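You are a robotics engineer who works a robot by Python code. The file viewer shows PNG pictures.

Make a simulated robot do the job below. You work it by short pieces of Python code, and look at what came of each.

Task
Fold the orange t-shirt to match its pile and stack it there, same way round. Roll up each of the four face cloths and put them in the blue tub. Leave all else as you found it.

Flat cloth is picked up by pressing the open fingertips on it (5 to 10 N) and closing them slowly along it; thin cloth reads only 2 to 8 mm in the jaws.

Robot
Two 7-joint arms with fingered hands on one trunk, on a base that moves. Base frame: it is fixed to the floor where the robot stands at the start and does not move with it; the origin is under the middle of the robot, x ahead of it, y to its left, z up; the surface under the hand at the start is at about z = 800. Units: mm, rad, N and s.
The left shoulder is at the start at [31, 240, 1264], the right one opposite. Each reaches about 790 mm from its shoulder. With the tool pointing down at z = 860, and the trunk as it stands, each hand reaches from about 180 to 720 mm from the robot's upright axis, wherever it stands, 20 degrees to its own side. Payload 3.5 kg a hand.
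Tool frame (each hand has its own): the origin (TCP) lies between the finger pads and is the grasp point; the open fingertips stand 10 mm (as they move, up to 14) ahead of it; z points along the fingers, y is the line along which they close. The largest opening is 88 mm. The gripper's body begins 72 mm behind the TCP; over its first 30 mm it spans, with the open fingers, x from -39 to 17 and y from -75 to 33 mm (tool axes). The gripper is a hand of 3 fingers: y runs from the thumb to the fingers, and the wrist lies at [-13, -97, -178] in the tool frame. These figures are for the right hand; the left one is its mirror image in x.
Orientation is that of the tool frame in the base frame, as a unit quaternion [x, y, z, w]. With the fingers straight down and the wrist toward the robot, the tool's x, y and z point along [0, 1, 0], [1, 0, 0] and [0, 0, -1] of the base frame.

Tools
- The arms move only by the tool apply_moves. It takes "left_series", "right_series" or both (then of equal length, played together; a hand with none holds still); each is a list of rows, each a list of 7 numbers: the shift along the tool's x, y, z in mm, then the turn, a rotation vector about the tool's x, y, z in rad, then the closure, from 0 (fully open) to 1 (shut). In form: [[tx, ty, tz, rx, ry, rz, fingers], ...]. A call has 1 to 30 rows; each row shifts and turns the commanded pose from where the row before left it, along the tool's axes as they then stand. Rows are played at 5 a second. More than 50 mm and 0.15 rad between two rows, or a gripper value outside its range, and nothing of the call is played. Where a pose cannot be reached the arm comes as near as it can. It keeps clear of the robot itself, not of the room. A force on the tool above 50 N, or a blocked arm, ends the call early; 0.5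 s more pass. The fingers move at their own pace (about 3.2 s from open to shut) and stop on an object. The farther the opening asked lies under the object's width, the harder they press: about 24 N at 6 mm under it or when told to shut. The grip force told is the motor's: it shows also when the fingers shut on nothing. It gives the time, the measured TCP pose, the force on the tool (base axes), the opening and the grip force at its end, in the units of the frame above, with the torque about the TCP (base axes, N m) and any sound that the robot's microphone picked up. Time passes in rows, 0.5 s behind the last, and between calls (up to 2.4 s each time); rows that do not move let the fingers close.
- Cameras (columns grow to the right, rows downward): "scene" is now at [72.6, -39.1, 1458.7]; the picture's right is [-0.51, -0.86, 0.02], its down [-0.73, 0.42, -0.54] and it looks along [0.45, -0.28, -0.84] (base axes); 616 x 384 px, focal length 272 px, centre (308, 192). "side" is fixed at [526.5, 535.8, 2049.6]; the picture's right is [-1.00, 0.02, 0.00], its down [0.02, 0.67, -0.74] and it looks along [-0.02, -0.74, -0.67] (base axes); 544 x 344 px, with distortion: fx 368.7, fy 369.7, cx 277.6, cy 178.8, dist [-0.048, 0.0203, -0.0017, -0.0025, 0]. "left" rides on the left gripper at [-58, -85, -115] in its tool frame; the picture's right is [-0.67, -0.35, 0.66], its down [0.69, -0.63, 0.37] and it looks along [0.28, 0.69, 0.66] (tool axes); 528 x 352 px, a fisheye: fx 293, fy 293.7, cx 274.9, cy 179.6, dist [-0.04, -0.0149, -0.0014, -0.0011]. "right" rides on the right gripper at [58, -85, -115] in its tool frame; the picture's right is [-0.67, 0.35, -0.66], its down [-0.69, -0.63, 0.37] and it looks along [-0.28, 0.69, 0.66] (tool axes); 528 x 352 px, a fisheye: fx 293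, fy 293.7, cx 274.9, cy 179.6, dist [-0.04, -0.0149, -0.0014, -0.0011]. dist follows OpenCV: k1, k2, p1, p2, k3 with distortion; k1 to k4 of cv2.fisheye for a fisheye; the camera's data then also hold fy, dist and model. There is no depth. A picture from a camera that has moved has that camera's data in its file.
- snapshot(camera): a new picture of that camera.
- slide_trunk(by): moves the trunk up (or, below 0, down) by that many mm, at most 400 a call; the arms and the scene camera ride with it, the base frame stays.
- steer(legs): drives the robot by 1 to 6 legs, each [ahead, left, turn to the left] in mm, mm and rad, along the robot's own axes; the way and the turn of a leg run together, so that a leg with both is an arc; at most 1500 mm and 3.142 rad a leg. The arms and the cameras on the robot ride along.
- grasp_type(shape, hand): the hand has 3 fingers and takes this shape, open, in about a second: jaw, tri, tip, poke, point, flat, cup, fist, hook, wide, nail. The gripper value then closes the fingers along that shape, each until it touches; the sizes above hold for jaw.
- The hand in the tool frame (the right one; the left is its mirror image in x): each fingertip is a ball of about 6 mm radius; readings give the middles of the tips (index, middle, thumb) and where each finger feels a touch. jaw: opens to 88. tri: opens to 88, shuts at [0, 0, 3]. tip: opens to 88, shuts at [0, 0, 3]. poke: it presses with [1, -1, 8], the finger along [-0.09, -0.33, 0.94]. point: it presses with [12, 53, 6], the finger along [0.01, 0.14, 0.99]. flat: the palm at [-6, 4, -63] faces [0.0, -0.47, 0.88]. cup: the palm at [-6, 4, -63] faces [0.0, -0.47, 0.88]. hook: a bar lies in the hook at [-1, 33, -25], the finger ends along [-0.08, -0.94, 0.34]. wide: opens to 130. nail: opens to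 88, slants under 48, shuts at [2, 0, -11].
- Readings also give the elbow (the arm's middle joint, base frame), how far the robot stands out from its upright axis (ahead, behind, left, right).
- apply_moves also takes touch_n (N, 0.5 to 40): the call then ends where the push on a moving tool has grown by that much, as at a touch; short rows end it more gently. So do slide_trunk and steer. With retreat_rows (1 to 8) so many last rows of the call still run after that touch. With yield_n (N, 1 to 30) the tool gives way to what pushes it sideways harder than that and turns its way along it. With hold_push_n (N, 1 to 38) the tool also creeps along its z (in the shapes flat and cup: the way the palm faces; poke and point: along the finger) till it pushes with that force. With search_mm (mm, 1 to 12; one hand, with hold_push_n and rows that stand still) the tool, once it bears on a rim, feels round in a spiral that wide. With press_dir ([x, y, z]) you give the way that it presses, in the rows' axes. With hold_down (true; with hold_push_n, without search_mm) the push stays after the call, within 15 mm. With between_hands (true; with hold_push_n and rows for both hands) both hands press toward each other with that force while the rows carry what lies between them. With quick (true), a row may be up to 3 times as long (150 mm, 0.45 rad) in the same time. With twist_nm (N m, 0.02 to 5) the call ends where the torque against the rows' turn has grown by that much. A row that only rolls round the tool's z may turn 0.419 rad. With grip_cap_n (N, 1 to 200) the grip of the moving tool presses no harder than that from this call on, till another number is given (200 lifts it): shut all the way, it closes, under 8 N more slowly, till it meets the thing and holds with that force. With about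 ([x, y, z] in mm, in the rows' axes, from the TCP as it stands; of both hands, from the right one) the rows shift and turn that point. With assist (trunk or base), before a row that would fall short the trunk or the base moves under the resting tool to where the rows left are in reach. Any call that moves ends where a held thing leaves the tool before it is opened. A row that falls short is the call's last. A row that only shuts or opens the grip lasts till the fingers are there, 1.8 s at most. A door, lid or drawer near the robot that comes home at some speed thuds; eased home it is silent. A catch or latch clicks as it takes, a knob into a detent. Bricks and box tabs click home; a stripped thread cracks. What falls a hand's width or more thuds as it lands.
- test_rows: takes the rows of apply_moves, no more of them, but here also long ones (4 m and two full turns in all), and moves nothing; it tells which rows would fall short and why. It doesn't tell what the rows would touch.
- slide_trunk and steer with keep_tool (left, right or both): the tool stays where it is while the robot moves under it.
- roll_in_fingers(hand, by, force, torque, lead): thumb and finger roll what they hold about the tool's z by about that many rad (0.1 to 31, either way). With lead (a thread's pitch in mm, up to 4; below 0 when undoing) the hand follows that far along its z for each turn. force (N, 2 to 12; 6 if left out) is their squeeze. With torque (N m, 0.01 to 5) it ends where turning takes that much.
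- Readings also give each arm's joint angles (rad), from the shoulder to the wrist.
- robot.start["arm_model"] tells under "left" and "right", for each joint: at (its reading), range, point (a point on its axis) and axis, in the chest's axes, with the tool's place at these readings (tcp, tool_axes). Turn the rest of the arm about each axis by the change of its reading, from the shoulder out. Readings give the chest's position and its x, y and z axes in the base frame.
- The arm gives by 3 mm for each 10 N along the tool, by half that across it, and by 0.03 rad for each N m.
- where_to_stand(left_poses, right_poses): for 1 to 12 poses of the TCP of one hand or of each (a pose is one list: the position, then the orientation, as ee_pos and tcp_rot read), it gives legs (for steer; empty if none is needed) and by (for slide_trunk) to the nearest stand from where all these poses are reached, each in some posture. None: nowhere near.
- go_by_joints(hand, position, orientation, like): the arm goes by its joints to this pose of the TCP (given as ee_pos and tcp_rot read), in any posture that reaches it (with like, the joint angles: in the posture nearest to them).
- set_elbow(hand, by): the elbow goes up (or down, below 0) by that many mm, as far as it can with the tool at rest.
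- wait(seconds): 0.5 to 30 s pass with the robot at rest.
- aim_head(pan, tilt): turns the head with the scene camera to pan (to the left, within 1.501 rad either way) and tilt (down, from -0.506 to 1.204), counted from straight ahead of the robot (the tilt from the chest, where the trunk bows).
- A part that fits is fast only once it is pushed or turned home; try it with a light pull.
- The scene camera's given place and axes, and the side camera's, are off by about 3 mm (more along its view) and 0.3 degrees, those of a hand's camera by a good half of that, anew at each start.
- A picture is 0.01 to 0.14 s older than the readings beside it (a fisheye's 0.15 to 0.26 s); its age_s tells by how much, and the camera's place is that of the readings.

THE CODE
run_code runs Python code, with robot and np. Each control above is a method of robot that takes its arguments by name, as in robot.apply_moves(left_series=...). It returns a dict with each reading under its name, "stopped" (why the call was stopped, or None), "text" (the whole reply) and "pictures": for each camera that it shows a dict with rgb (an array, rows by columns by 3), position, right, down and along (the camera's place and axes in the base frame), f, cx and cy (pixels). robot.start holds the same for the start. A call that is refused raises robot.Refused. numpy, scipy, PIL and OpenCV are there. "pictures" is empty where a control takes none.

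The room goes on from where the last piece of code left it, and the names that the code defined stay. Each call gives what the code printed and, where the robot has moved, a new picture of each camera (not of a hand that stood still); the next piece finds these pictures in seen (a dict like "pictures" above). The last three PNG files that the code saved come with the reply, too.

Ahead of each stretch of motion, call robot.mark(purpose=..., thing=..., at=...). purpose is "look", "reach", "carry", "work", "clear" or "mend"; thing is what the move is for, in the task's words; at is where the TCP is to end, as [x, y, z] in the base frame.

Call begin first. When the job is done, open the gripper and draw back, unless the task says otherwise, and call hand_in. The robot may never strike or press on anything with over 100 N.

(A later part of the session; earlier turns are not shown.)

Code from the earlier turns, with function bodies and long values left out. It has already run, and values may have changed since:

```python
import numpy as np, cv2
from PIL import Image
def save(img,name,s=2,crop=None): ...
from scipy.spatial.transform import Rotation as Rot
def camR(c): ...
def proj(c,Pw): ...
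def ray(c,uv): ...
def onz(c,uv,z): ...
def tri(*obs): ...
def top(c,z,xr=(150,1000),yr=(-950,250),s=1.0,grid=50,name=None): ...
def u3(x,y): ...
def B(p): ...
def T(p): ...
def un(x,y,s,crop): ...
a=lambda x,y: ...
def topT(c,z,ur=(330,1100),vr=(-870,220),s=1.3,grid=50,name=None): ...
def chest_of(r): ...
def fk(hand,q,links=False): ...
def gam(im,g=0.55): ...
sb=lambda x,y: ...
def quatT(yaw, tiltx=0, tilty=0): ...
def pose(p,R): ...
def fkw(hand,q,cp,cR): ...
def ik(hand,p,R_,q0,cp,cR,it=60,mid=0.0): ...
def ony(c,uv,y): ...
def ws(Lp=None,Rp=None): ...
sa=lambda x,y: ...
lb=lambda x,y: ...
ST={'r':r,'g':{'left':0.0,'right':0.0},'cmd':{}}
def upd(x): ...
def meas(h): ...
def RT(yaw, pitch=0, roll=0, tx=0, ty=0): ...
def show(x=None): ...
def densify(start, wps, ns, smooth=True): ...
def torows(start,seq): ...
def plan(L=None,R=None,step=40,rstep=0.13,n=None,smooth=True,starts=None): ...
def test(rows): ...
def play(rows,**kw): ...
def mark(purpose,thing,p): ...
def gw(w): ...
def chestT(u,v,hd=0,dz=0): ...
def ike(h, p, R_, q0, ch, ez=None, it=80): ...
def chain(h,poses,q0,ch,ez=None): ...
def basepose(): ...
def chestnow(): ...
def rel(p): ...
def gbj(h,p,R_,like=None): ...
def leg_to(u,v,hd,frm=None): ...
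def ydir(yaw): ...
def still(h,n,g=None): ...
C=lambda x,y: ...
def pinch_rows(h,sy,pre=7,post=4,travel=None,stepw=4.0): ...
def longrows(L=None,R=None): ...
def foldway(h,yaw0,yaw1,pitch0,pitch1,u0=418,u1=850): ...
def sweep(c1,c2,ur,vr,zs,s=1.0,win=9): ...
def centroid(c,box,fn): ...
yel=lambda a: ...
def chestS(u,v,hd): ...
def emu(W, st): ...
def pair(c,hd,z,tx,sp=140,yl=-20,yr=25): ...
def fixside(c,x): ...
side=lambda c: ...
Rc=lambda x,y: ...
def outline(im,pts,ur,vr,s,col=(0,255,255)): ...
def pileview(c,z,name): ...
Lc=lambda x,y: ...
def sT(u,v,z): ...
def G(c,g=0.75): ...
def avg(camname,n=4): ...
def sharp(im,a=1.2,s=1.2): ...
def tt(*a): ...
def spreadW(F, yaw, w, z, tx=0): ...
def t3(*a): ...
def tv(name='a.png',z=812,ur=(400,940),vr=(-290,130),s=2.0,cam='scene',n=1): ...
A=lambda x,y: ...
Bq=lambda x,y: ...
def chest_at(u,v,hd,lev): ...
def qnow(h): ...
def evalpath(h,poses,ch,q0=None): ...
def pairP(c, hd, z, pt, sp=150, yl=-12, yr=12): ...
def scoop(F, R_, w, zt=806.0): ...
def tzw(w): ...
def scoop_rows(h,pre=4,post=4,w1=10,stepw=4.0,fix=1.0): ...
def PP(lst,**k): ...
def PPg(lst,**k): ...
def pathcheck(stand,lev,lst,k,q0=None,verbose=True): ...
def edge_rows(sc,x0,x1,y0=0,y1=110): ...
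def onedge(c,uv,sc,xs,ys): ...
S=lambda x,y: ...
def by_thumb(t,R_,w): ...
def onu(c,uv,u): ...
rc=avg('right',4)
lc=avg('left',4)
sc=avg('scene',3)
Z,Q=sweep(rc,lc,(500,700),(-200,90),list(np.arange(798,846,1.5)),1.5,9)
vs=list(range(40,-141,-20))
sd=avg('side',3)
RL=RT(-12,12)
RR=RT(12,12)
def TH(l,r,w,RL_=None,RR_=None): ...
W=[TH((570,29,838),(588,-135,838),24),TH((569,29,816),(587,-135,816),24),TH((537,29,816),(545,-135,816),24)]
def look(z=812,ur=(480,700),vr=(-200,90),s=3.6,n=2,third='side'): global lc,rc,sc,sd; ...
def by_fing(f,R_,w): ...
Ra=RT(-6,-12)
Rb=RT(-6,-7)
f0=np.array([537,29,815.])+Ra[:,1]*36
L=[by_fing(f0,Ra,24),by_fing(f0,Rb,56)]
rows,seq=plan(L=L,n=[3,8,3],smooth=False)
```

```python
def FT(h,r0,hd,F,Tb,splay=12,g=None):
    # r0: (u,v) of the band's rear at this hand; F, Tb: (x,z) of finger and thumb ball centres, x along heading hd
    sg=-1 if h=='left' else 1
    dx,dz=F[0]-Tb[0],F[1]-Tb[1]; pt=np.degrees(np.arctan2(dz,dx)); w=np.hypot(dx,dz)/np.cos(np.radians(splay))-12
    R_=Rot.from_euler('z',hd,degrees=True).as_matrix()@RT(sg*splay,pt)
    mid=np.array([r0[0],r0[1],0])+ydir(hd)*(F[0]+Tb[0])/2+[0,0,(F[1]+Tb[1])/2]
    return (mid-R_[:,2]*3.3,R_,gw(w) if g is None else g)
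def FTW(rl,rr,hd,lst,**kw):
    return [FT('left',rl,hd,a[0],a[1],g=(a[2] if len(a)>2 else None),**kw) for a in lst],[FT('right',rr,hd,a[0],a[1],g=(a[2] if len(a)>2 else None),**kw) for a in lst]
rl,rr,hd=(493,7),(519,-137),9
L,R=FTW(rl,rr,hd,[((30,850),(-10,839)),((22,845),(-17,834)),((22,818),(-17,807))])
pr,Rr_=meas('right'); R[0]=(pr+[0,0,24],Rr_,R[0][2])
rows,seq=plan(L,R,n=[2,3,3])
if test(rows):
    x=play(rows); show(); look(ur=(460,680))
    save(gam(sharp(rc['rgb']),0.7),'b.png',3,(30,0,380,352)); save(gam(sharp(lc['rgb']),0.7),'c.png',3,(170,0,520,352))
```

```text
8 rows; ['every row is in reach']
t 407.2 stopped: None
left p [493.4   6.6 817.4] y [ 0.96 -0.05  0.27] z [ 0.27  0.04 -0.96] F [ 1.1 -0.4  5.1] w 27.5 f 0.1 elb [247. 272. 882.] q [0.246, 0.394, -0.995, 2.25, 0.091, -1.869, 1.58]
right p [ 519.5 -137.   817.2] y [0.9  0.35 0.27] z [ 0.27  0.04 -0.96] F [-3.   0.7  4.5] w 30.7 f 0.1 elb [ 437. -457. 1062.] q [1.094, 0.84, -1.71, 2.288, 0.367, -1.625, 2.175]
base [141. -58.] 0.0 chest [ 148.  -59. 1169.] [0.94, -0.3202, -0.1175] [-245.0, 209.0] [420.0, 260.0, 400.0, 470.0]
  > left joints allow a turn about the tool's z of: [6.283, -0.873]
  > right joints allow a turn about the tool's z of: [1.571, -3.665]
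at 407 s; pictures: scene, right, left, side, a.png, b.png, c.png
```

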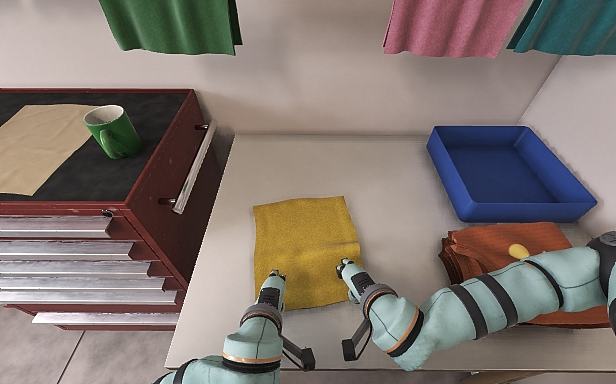

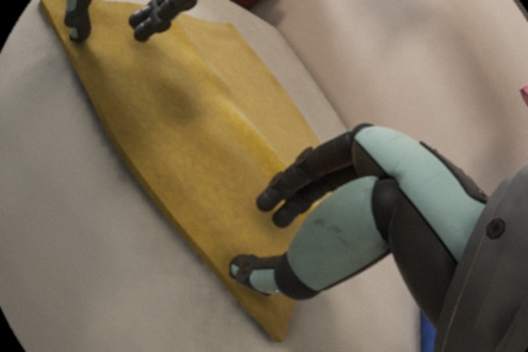

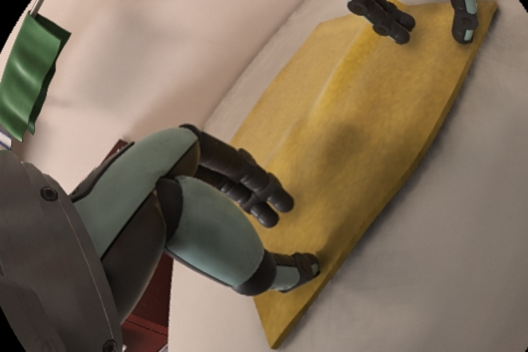

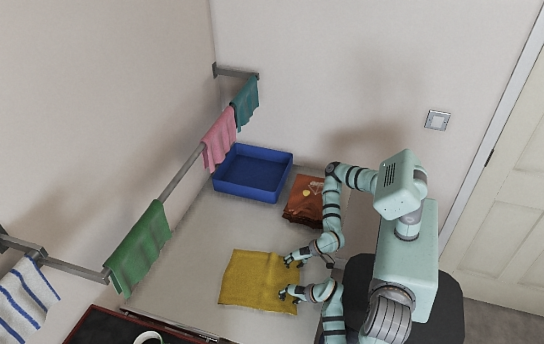

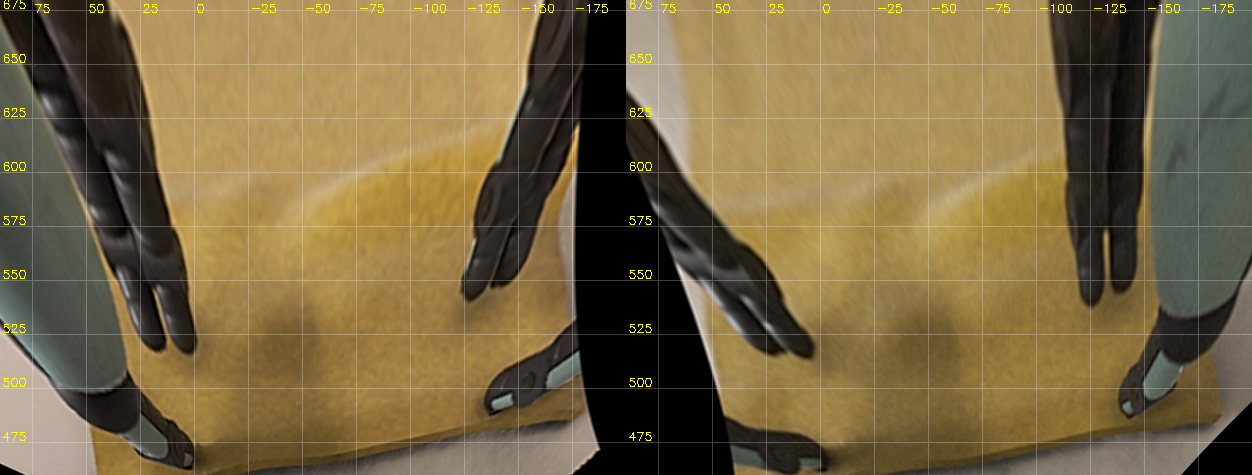

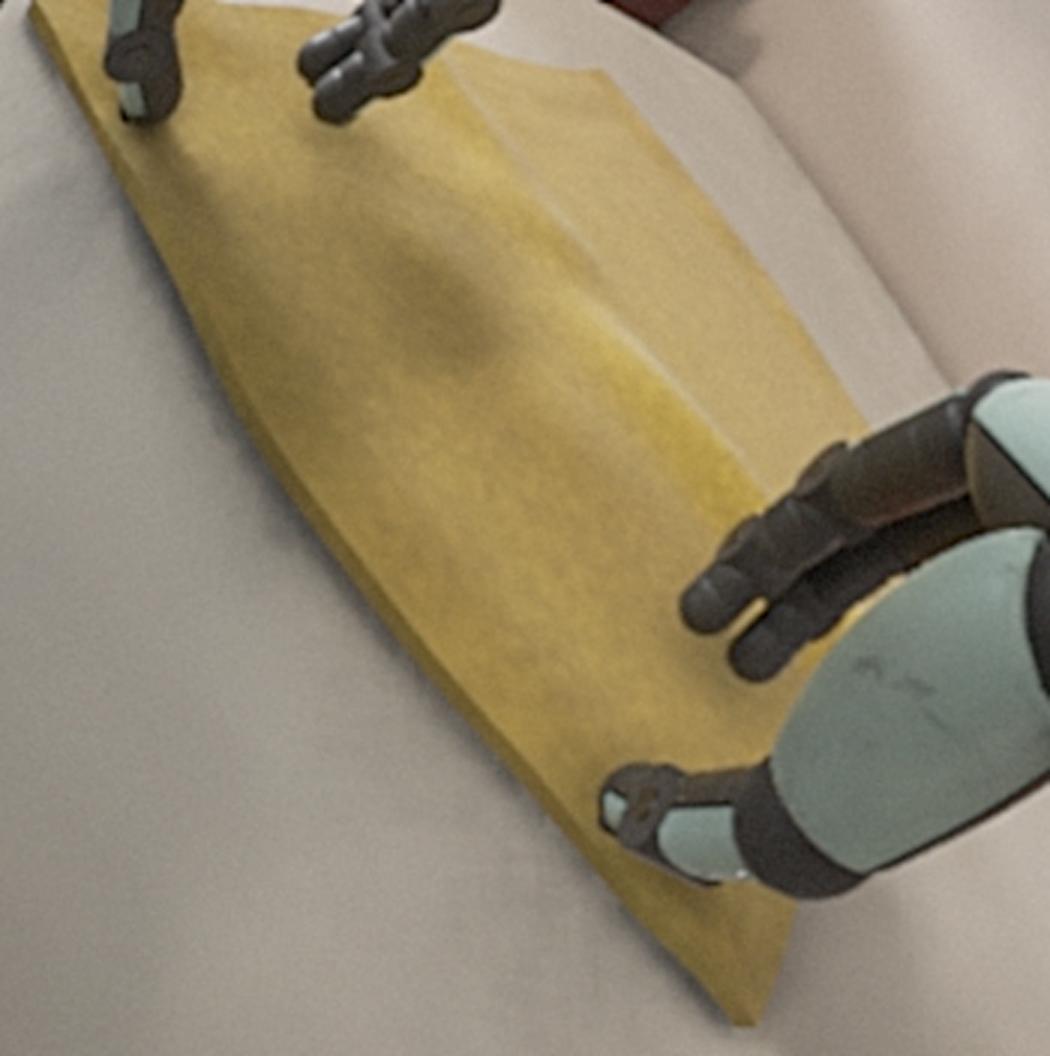

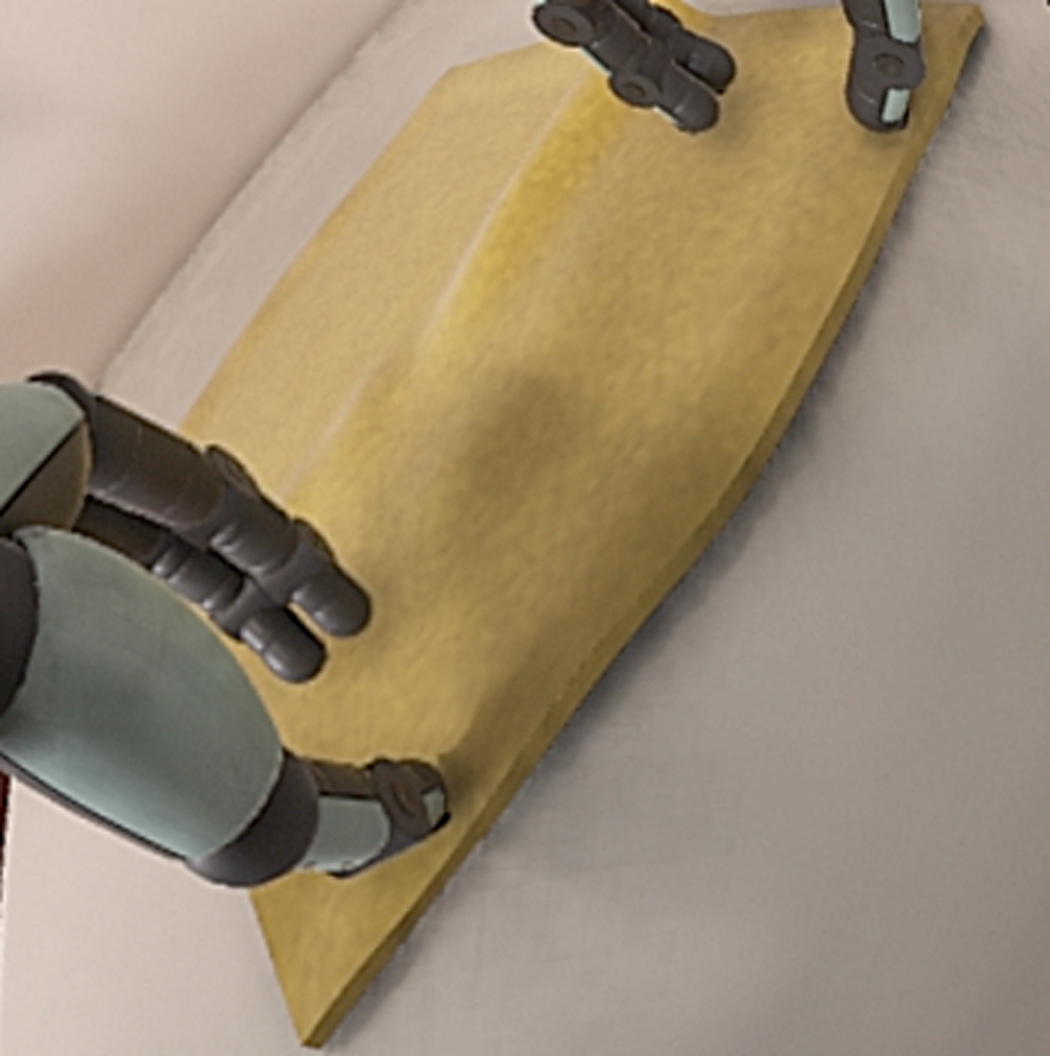

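```python
A=lambda x,y: un(x,y,3,(30,0)); Bq=lambda x,y: un(x,y,3,(170,0))
print('edge R cam',[tuple(T(onz(rc,A(*a),807))[:2].round(0)) for a in ((40,0),(130,170),(230,370),(420,610),(600,830),(755,1020))])
print('edge L cam',[tuple(T(onz(lc,Bq(*a),807))[:2].round(0)) for a in ((303,1043),(470,830),(600,660),(760,450),(900,170),(975,10))])
for nm,c in (('a.png',lc),('b.png',rc)):
    d=dict(c); d['rgb']=gam(sharp(c['rgb']),0.9); topT(d,807,(430,560),(-200,70),4,grid=25,name=nm)
```

```text
edge R cam [(np.float64(449.0), np.float64(47.0)), (np.float64(464.0), np.float64(-10.0)), (np.float64(471.0), np.float64(-55.0)), (np.float64(483.0), np.float64(-101.0)), (np.float64(491.0), np.float64(-145.0)), (np.float64(494.0), np.float64(-189.0))]
edge L cam [(np.float64(449.0), np.float64(47.0)), (np.float64(463.0), np.float64(2.0)), (np.float64(469.0), np.float64(-30.0)), (np.float64(474.0), np.float64(-70.0)), (np.float64(488.0), np.float64(-130.0)), (np.float64(495.0), np.float64(-185.0))]
at 407 s; pictures: a.png, b.png
```

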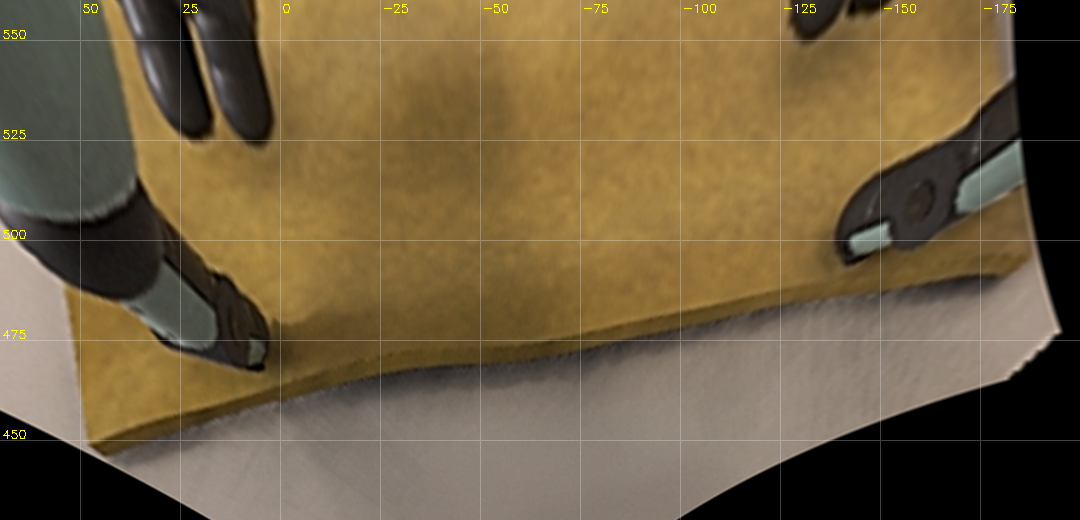

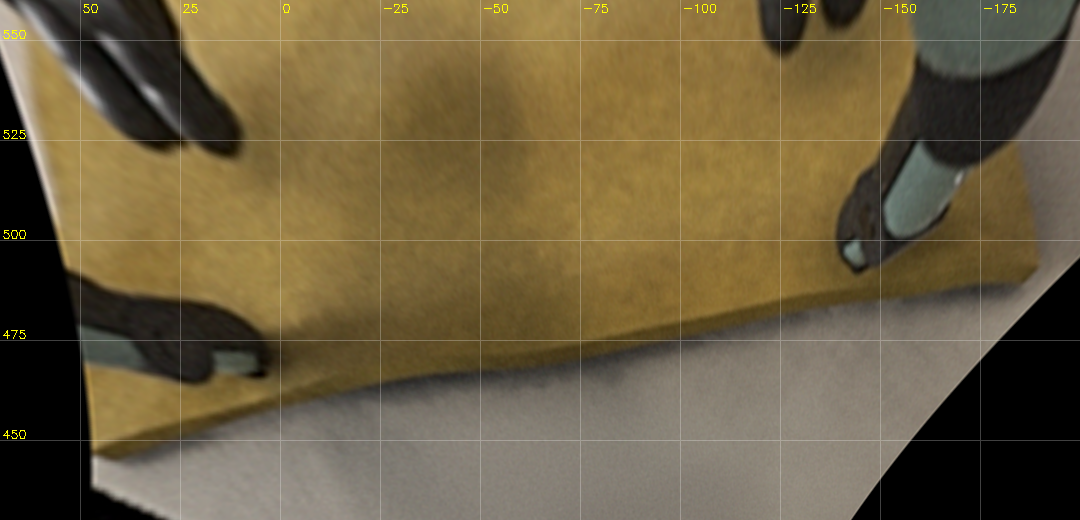

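```python
rl,rr,hd=(462,4),(490,-140),10
L,R=FTW(rl,rr,hd,[((46,829),(7,820)),((28,824),(-11,819)),((28,814),(-11,809.5))])
rows,seq=plan(L,R,n=[1,2,2])
if test(rows):
    mark('mend','yellow face cloth',R[-1][0])
    x=play(rows)
    x=play({h:scoop_rows(h,pre=4,post=3) for h in ('left','right')},hold_push_n=5); show()
    rc=avg('right',1); lc=avg('left',1)
    save(gam(sharp(rc['rgb']),0.7),'b.png',3,(30,0,380,352)); save(gam(sharp(lc['rgb']),0.7),'c.png',3,(170,0,520,352))
```

```text
5 rows; ['every row is in reach']
t 411.0 stopped: stopped in row 10 (left hand): the held thing left the tool; the commanded pose is now the measured one
left p [480.8   5.6 811.6] y [ 0.99 -0.04  0.11] z [ 0.11  0.02 -0.99] F [ 0.3 -2.7  5. ] w 0.6 f 0.0 elb [231. 250. 873.] q [0.192, 0.309, -0.883, 2.26, 0.274, -1.967, 1.497]
right p [ 507.1 -135.2  811.1] y [0.92 0.37 0.12] z [ 0.12  0.02 -0.99] F [-2.1  0.5  1.9] w 9.9 f 24.2 elb [ 442. -455. 1071.] q [1.129, 0.846, -1.676, 2.288, 0.552, -1.548, 2.093]
base [141. -58.] 0.0 chest [ 149.  -59. 1169.] [0.94, -0.3201, -0.1181] [-245.0, 209.0] [410.0, 260.0, 380.0, 470.0]
  > left_mean force: [-1.81, -1.76, 1.56]
  > right_mean force: [-2.92, 0.53, 2.67]
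  > left joints allow a turn about the tool's z of: [5.934, -0.698]
  > right joints allow a turn about the tool's z of: [1.396, -3.491]
  > stopped in row 10 (left hand): the held thing left the tool; the commanded pose is now the measured one
at 411 s; pictures: scene, right, left, side, b.png, c.png
```

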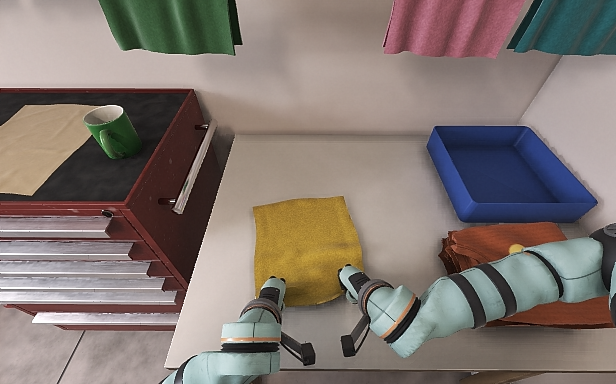

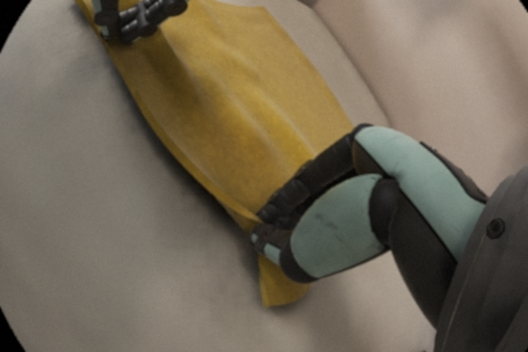

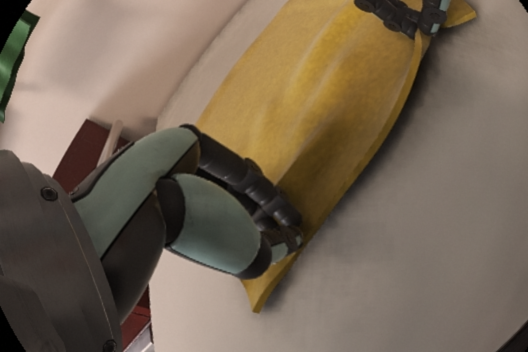

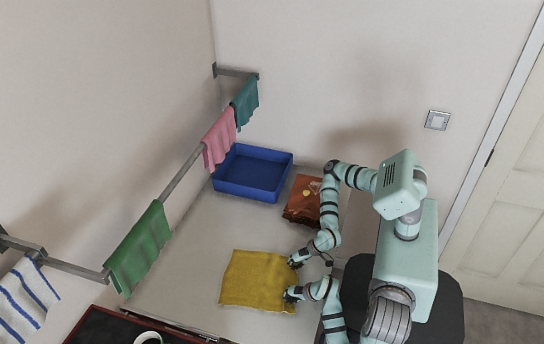

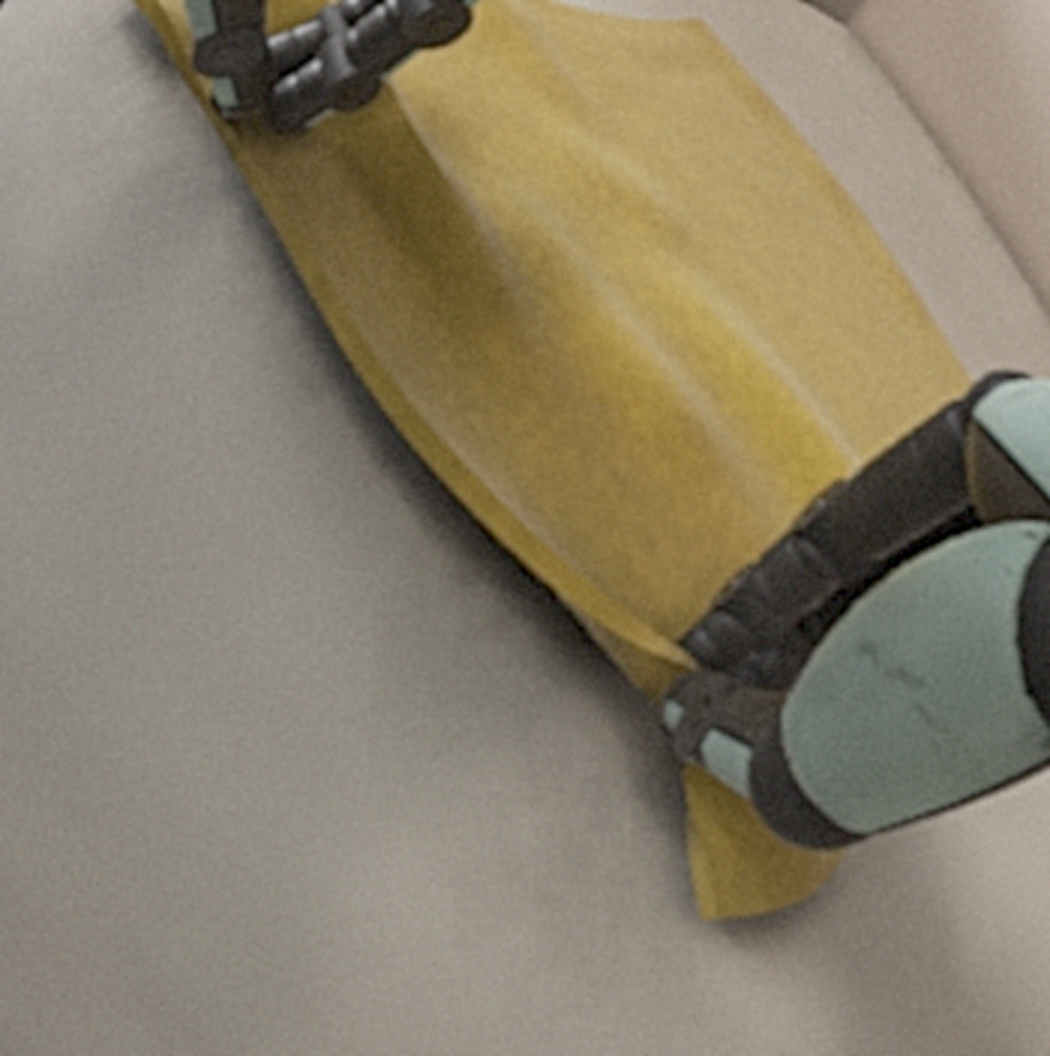

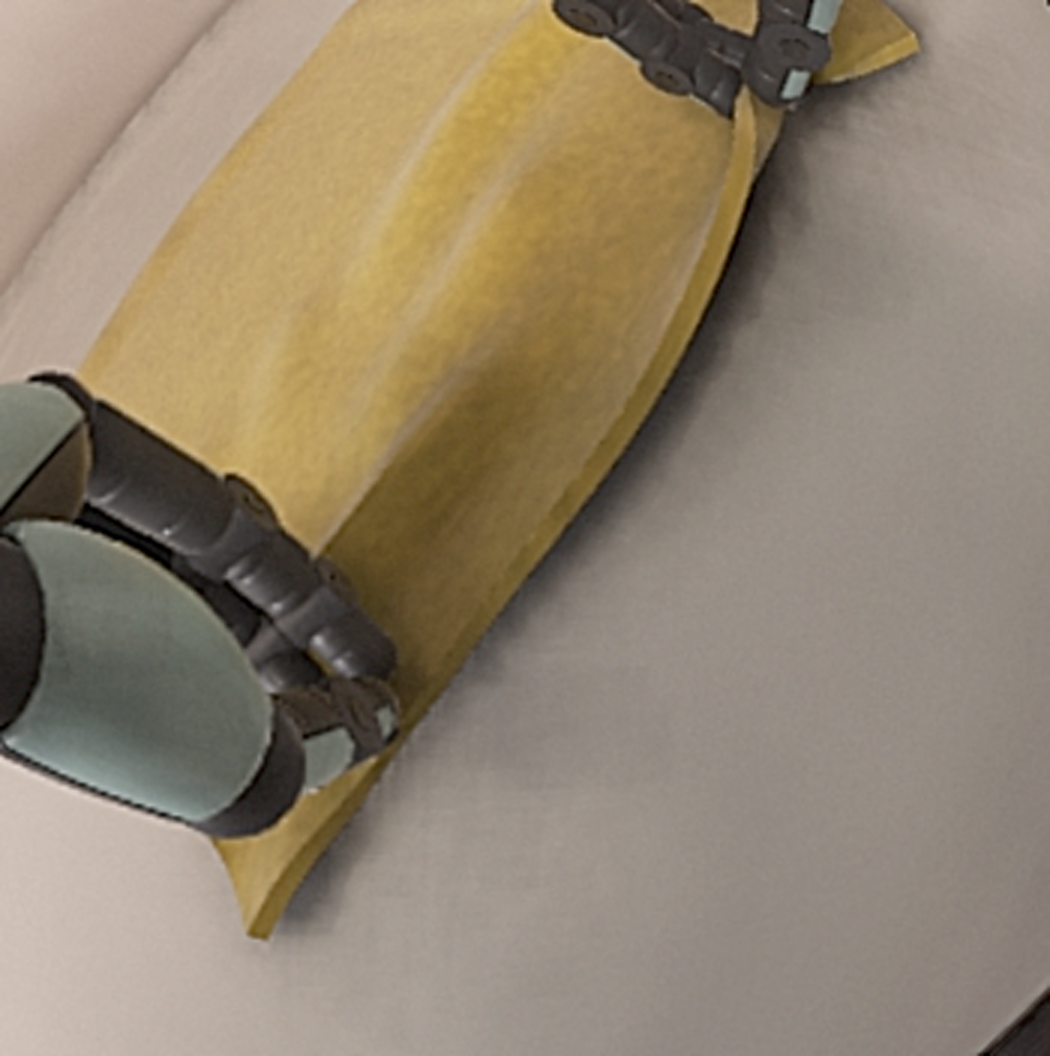

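```python
print([tuple(T(onz(lc,Bq(*a),807))[:2].round(0)) for a in ((252,935),(330,810),(420,695),(520,570),(620,430))])
ST['g']['left']=1.0
rl=(470,4)
L=[FT('left',rl,10,(17,823),(3,822),g=gw(14)),FT('left',rl,10,(26,822),(-13,820.5))]
rows,seq=plan(L=L,n=[2,4])
if test(rows):
    x=play(rows); show()
    lc=avg('left',2); rc=avg('right',2)
    save(gam(sharp(lc['rgb']),0.7),'c.png',3,(170,0,520,352))
    for nm,c in (('a.png',lc),('b.png',rc)):
        d=dict(c); d['rgb']=gam(sharp(c['rgb']),0.9); topT(d,807,(430,560),(-200,70),4,grid=25,name=nm)
```

```text
[(np.float64(461.0), np.float64(50.0)), (np.float64(471.0), np.float64(22.0)), (np.float64(476.0), np.float64(-4.0)), (np.float64(480.0), np.float64(-31.0)), (np.float64(484.0), np.float64(-59.0))]
6 rows; ['every row is in reach']
t 412.6 stopped: None
left p [475.7   5.1 822.9] y [ 1.   -0.03  0.04] z [ 0.04  0.01 -1.  ] F [ 0.7 -0.5  0.1] w 26.1 f 0.1 elb [224. 230. 869.] q [0.166, 0.236, -0.806, 2.292, 0.382, -2.072, 1.456]
right p [ 507.3 -135.6  811.7] y [0.92 0.37 0.12] z [ 0.12  0.02 -0.99] F [-2.  -0.4  3.6] w 4.9 f 23.9 elb [ 442. -455. 1072.] q [1.129, 0.846, -1.676, 2.292, 0.552, -1.55, 2.094]
base [141. -58.] 0.0 chest [ 149.  -59. 1169.] [0.94, -0.3201, -0.1184] [-245.0, 209.0] [410.0, 260.0, 360.0, 470.0]
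  > left joints allow a turn about the tool's z of: [5.76, -0.524]
at 413 s; pictures: scene, right, left, side, c.png, a.png, b.png
```

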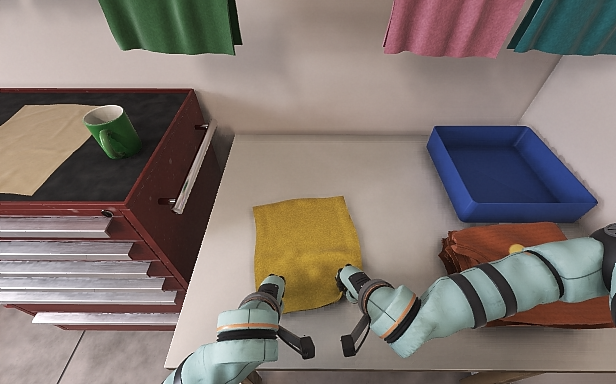

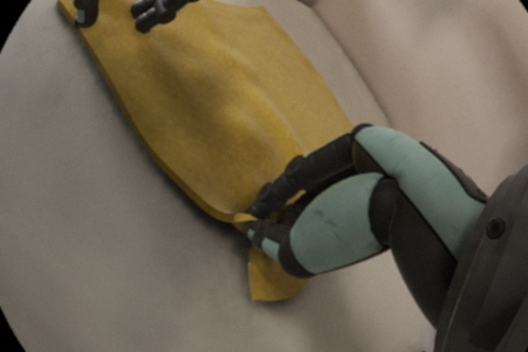

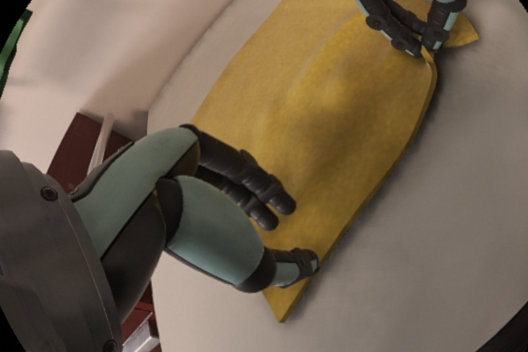

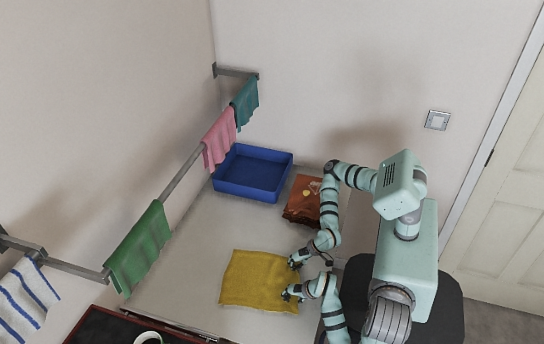

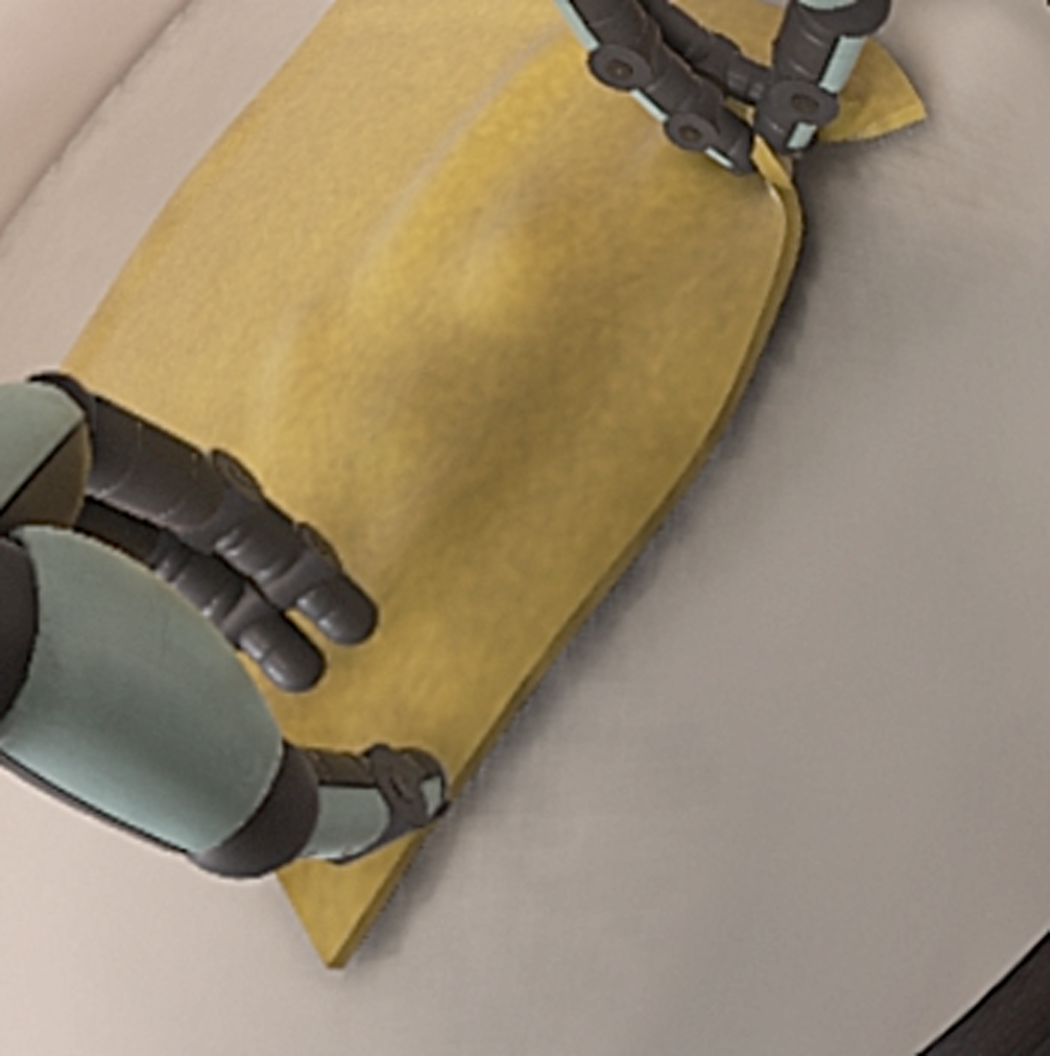

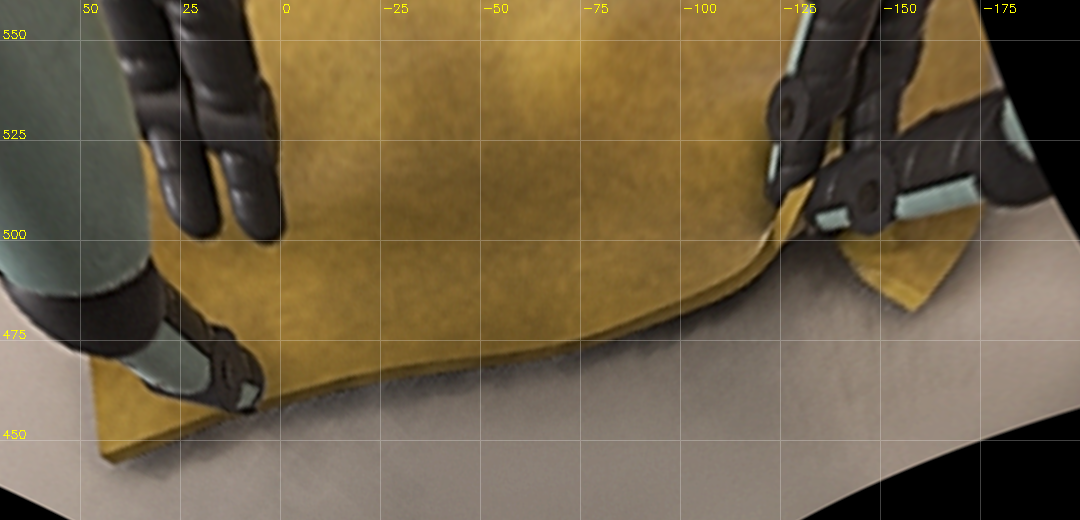

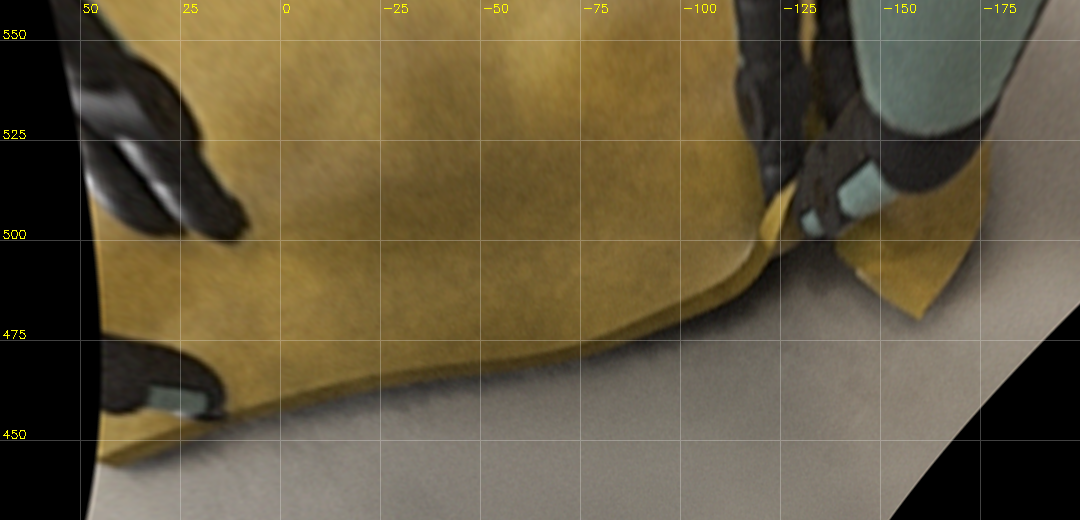

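```python
ST['g']['right']=1.0
rl,rr,hd=(459,4),(489,-138),10
L=[FT('left',rl,hd,(36,822),(-4,820.5)),FT('left',rl,hd,(38,822),(-12,820))]
R=[FT('right',rr,hd,(27,812),(-6,810.5)),FT('right',rr,hd,(38,822),(-12,820))]
rows,seq=plan(L,R,n=[4,4])
if test(rows):
    x=play(rows); show()
    lc=avg('left',2); rc=avg('right',2)
    for nm,c in (('a.png',lc),('b.png',rc)):
        d=dict(c); d['rgb']=gam(sharp(c['rgb']),0.9); topT(d,807,(430,560),(-200,70),4,grid=25,name=nm)
```

```text
8 rows; ['every row is in reach']
t 414.7 stopped: None
left p [472.1   6.  824.8] y [ 1.   -0.03  0.04] z [ 0.04  0.01 -1.  ] F [ 1.4 -1.   0.2] w 38.0 f 0.1 elb [220. 230. 868.] q [0.155, 0.234, -0.81, 2.307, 0.379, -2.082, 1.454]
right p [ 501.5 -136.3  822.8] y [0.93 0.37 0.04] z [ 0.04  0.01 -1.  ] F [-2.1 -0.2  0.2] w 41.2 f 0.1 elb [ 448. -456. 1084.] q [1.171, 0.864, -1.644, 2.32, 0.689, -1.545, 2.065]
base [141. -58.] 0.0 chest [ 150.  -59. 1169.] [0.9399, -0.3201, -0.1188] [-245.0, 209.0] [420.0, 260.0, 360.0, 470.0]
  > left joints allow a turn about the tool's z of: [5.76, -0.524]
  > right joints allow a turn about the tool's z of: [0.698, -3.316]
at 415 s; pictures: scene, right, left, side, a.png, b.png
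```

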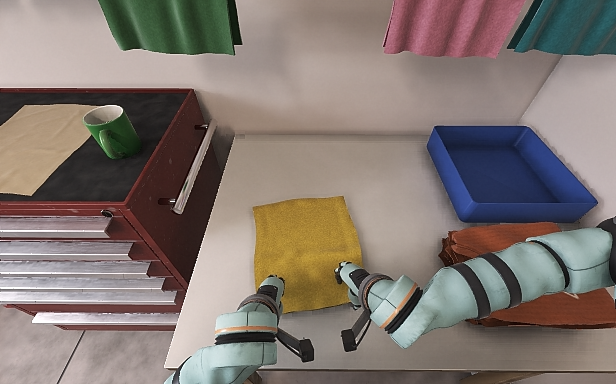

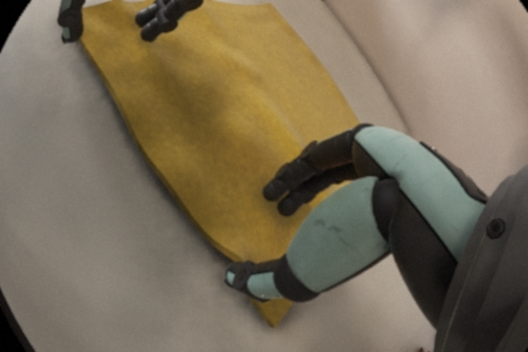

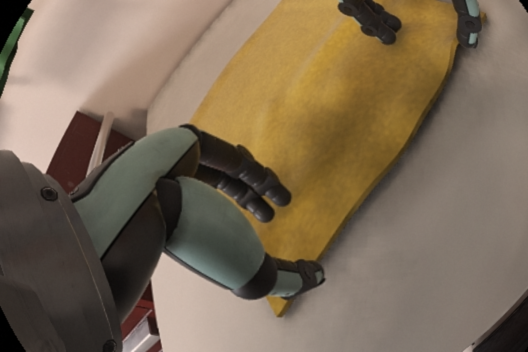

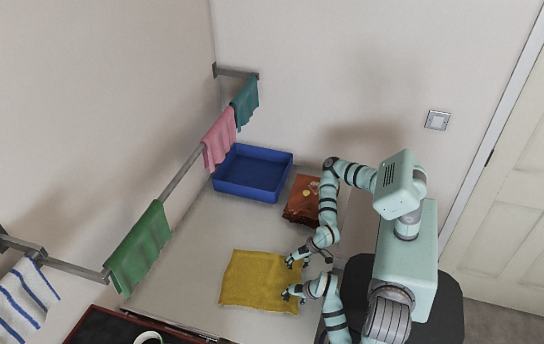

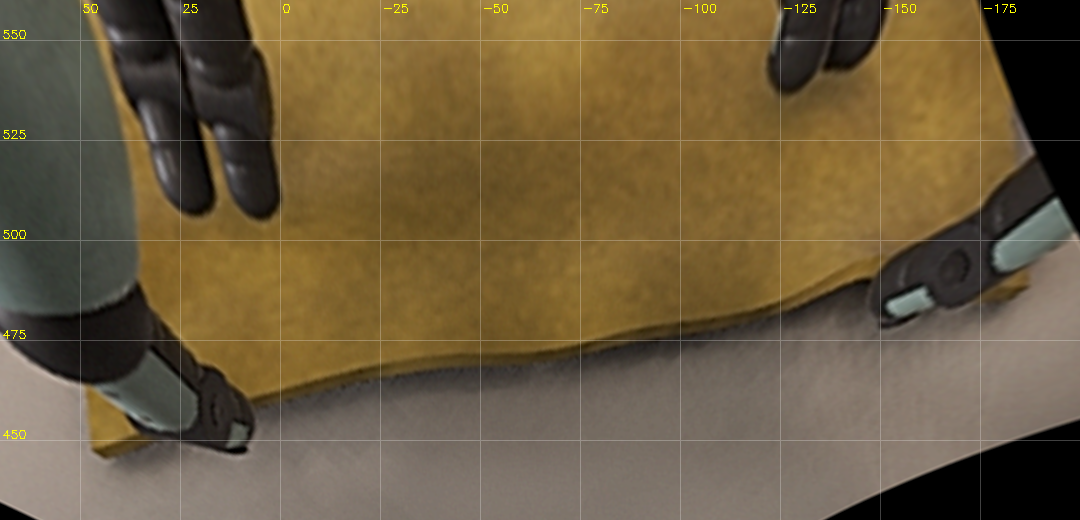

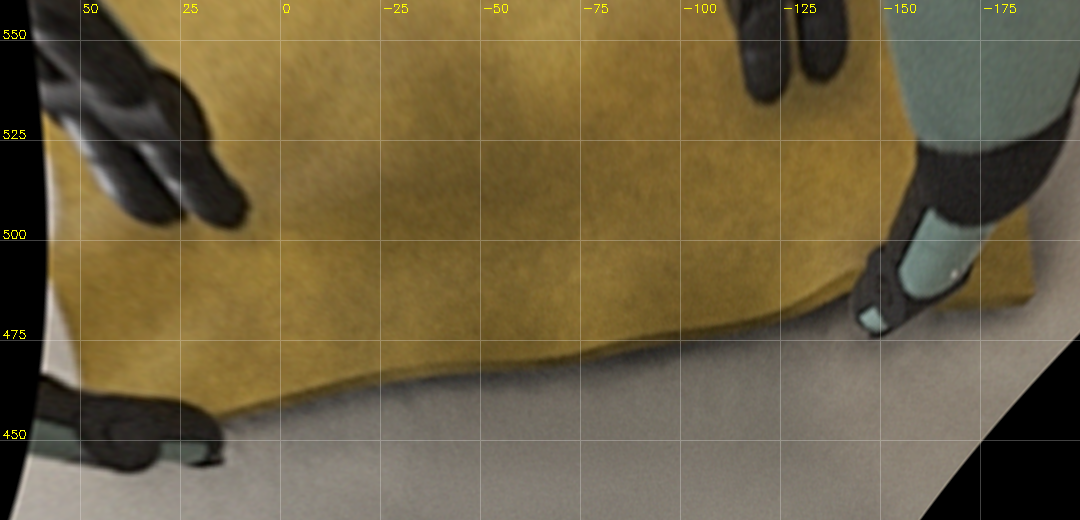

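```python
rows={}
for h in ('left','right'):
    r=scoop_rows(h,pre=5,post=4); r=[[0,0,4.5,0,0,0,r[0][6]]]*2+r; rows[h]=r
mark('work','yellow face cloth',(517,-132,811))
x=play(rows,hold_push_n=7); show()
rc=avg('right',1); lc=avg('left',1)
save(gam(sharp(rc['rgb']),0.7),'b.png',3,(30,0,380,352)); save(gam(sharp(lc['rgb']),0.7),'c.png',3,(170,0,520,352))
```

```text
t 418.8 stopped: None
left p [486.9   6.6 811.3] y [ 1.   -0.03  0.04] z [ 0.04  0.01 -1.  ] F [-1.3 -0.6  8.1] w 6.4 f 24.0 elb [231. 235. 870.] q [0.187, 0.255, -0.799, 2.238, 0.367, -2.004, 1.443]
right p [ 515.4 -130.1  811.5] y [0.93 0.37 0.04] z [ 0.04  0.01 -1.  ] F [-2.2 -1.2  7.9] w 2.9 f 23.5 elb [ 450. -450. 1080.] q [1.166, 0.838, -1.635, 2.241, 0.675, -1.478, 2.021]
base [141. -58.] 0.0 chest [ 148.  -59. 1169.] [0.9401, -0.3201, -0.1174] [-245.0, 209.0] [420.0, 260.0, 370.0, 460.0]
  > left_mean force: [-3.6, -1.1, 8.26]
  > right_mean force: [-3.03, -0.05, 8.04]
  > left joints allow a turn about the tool's z of: [5.76, -0.524]
  > right joints allow a turn about the tool's z of: [0.873, -3.316]
at 419 s; pictures: scene, right, left, side, b.png, c.png
```

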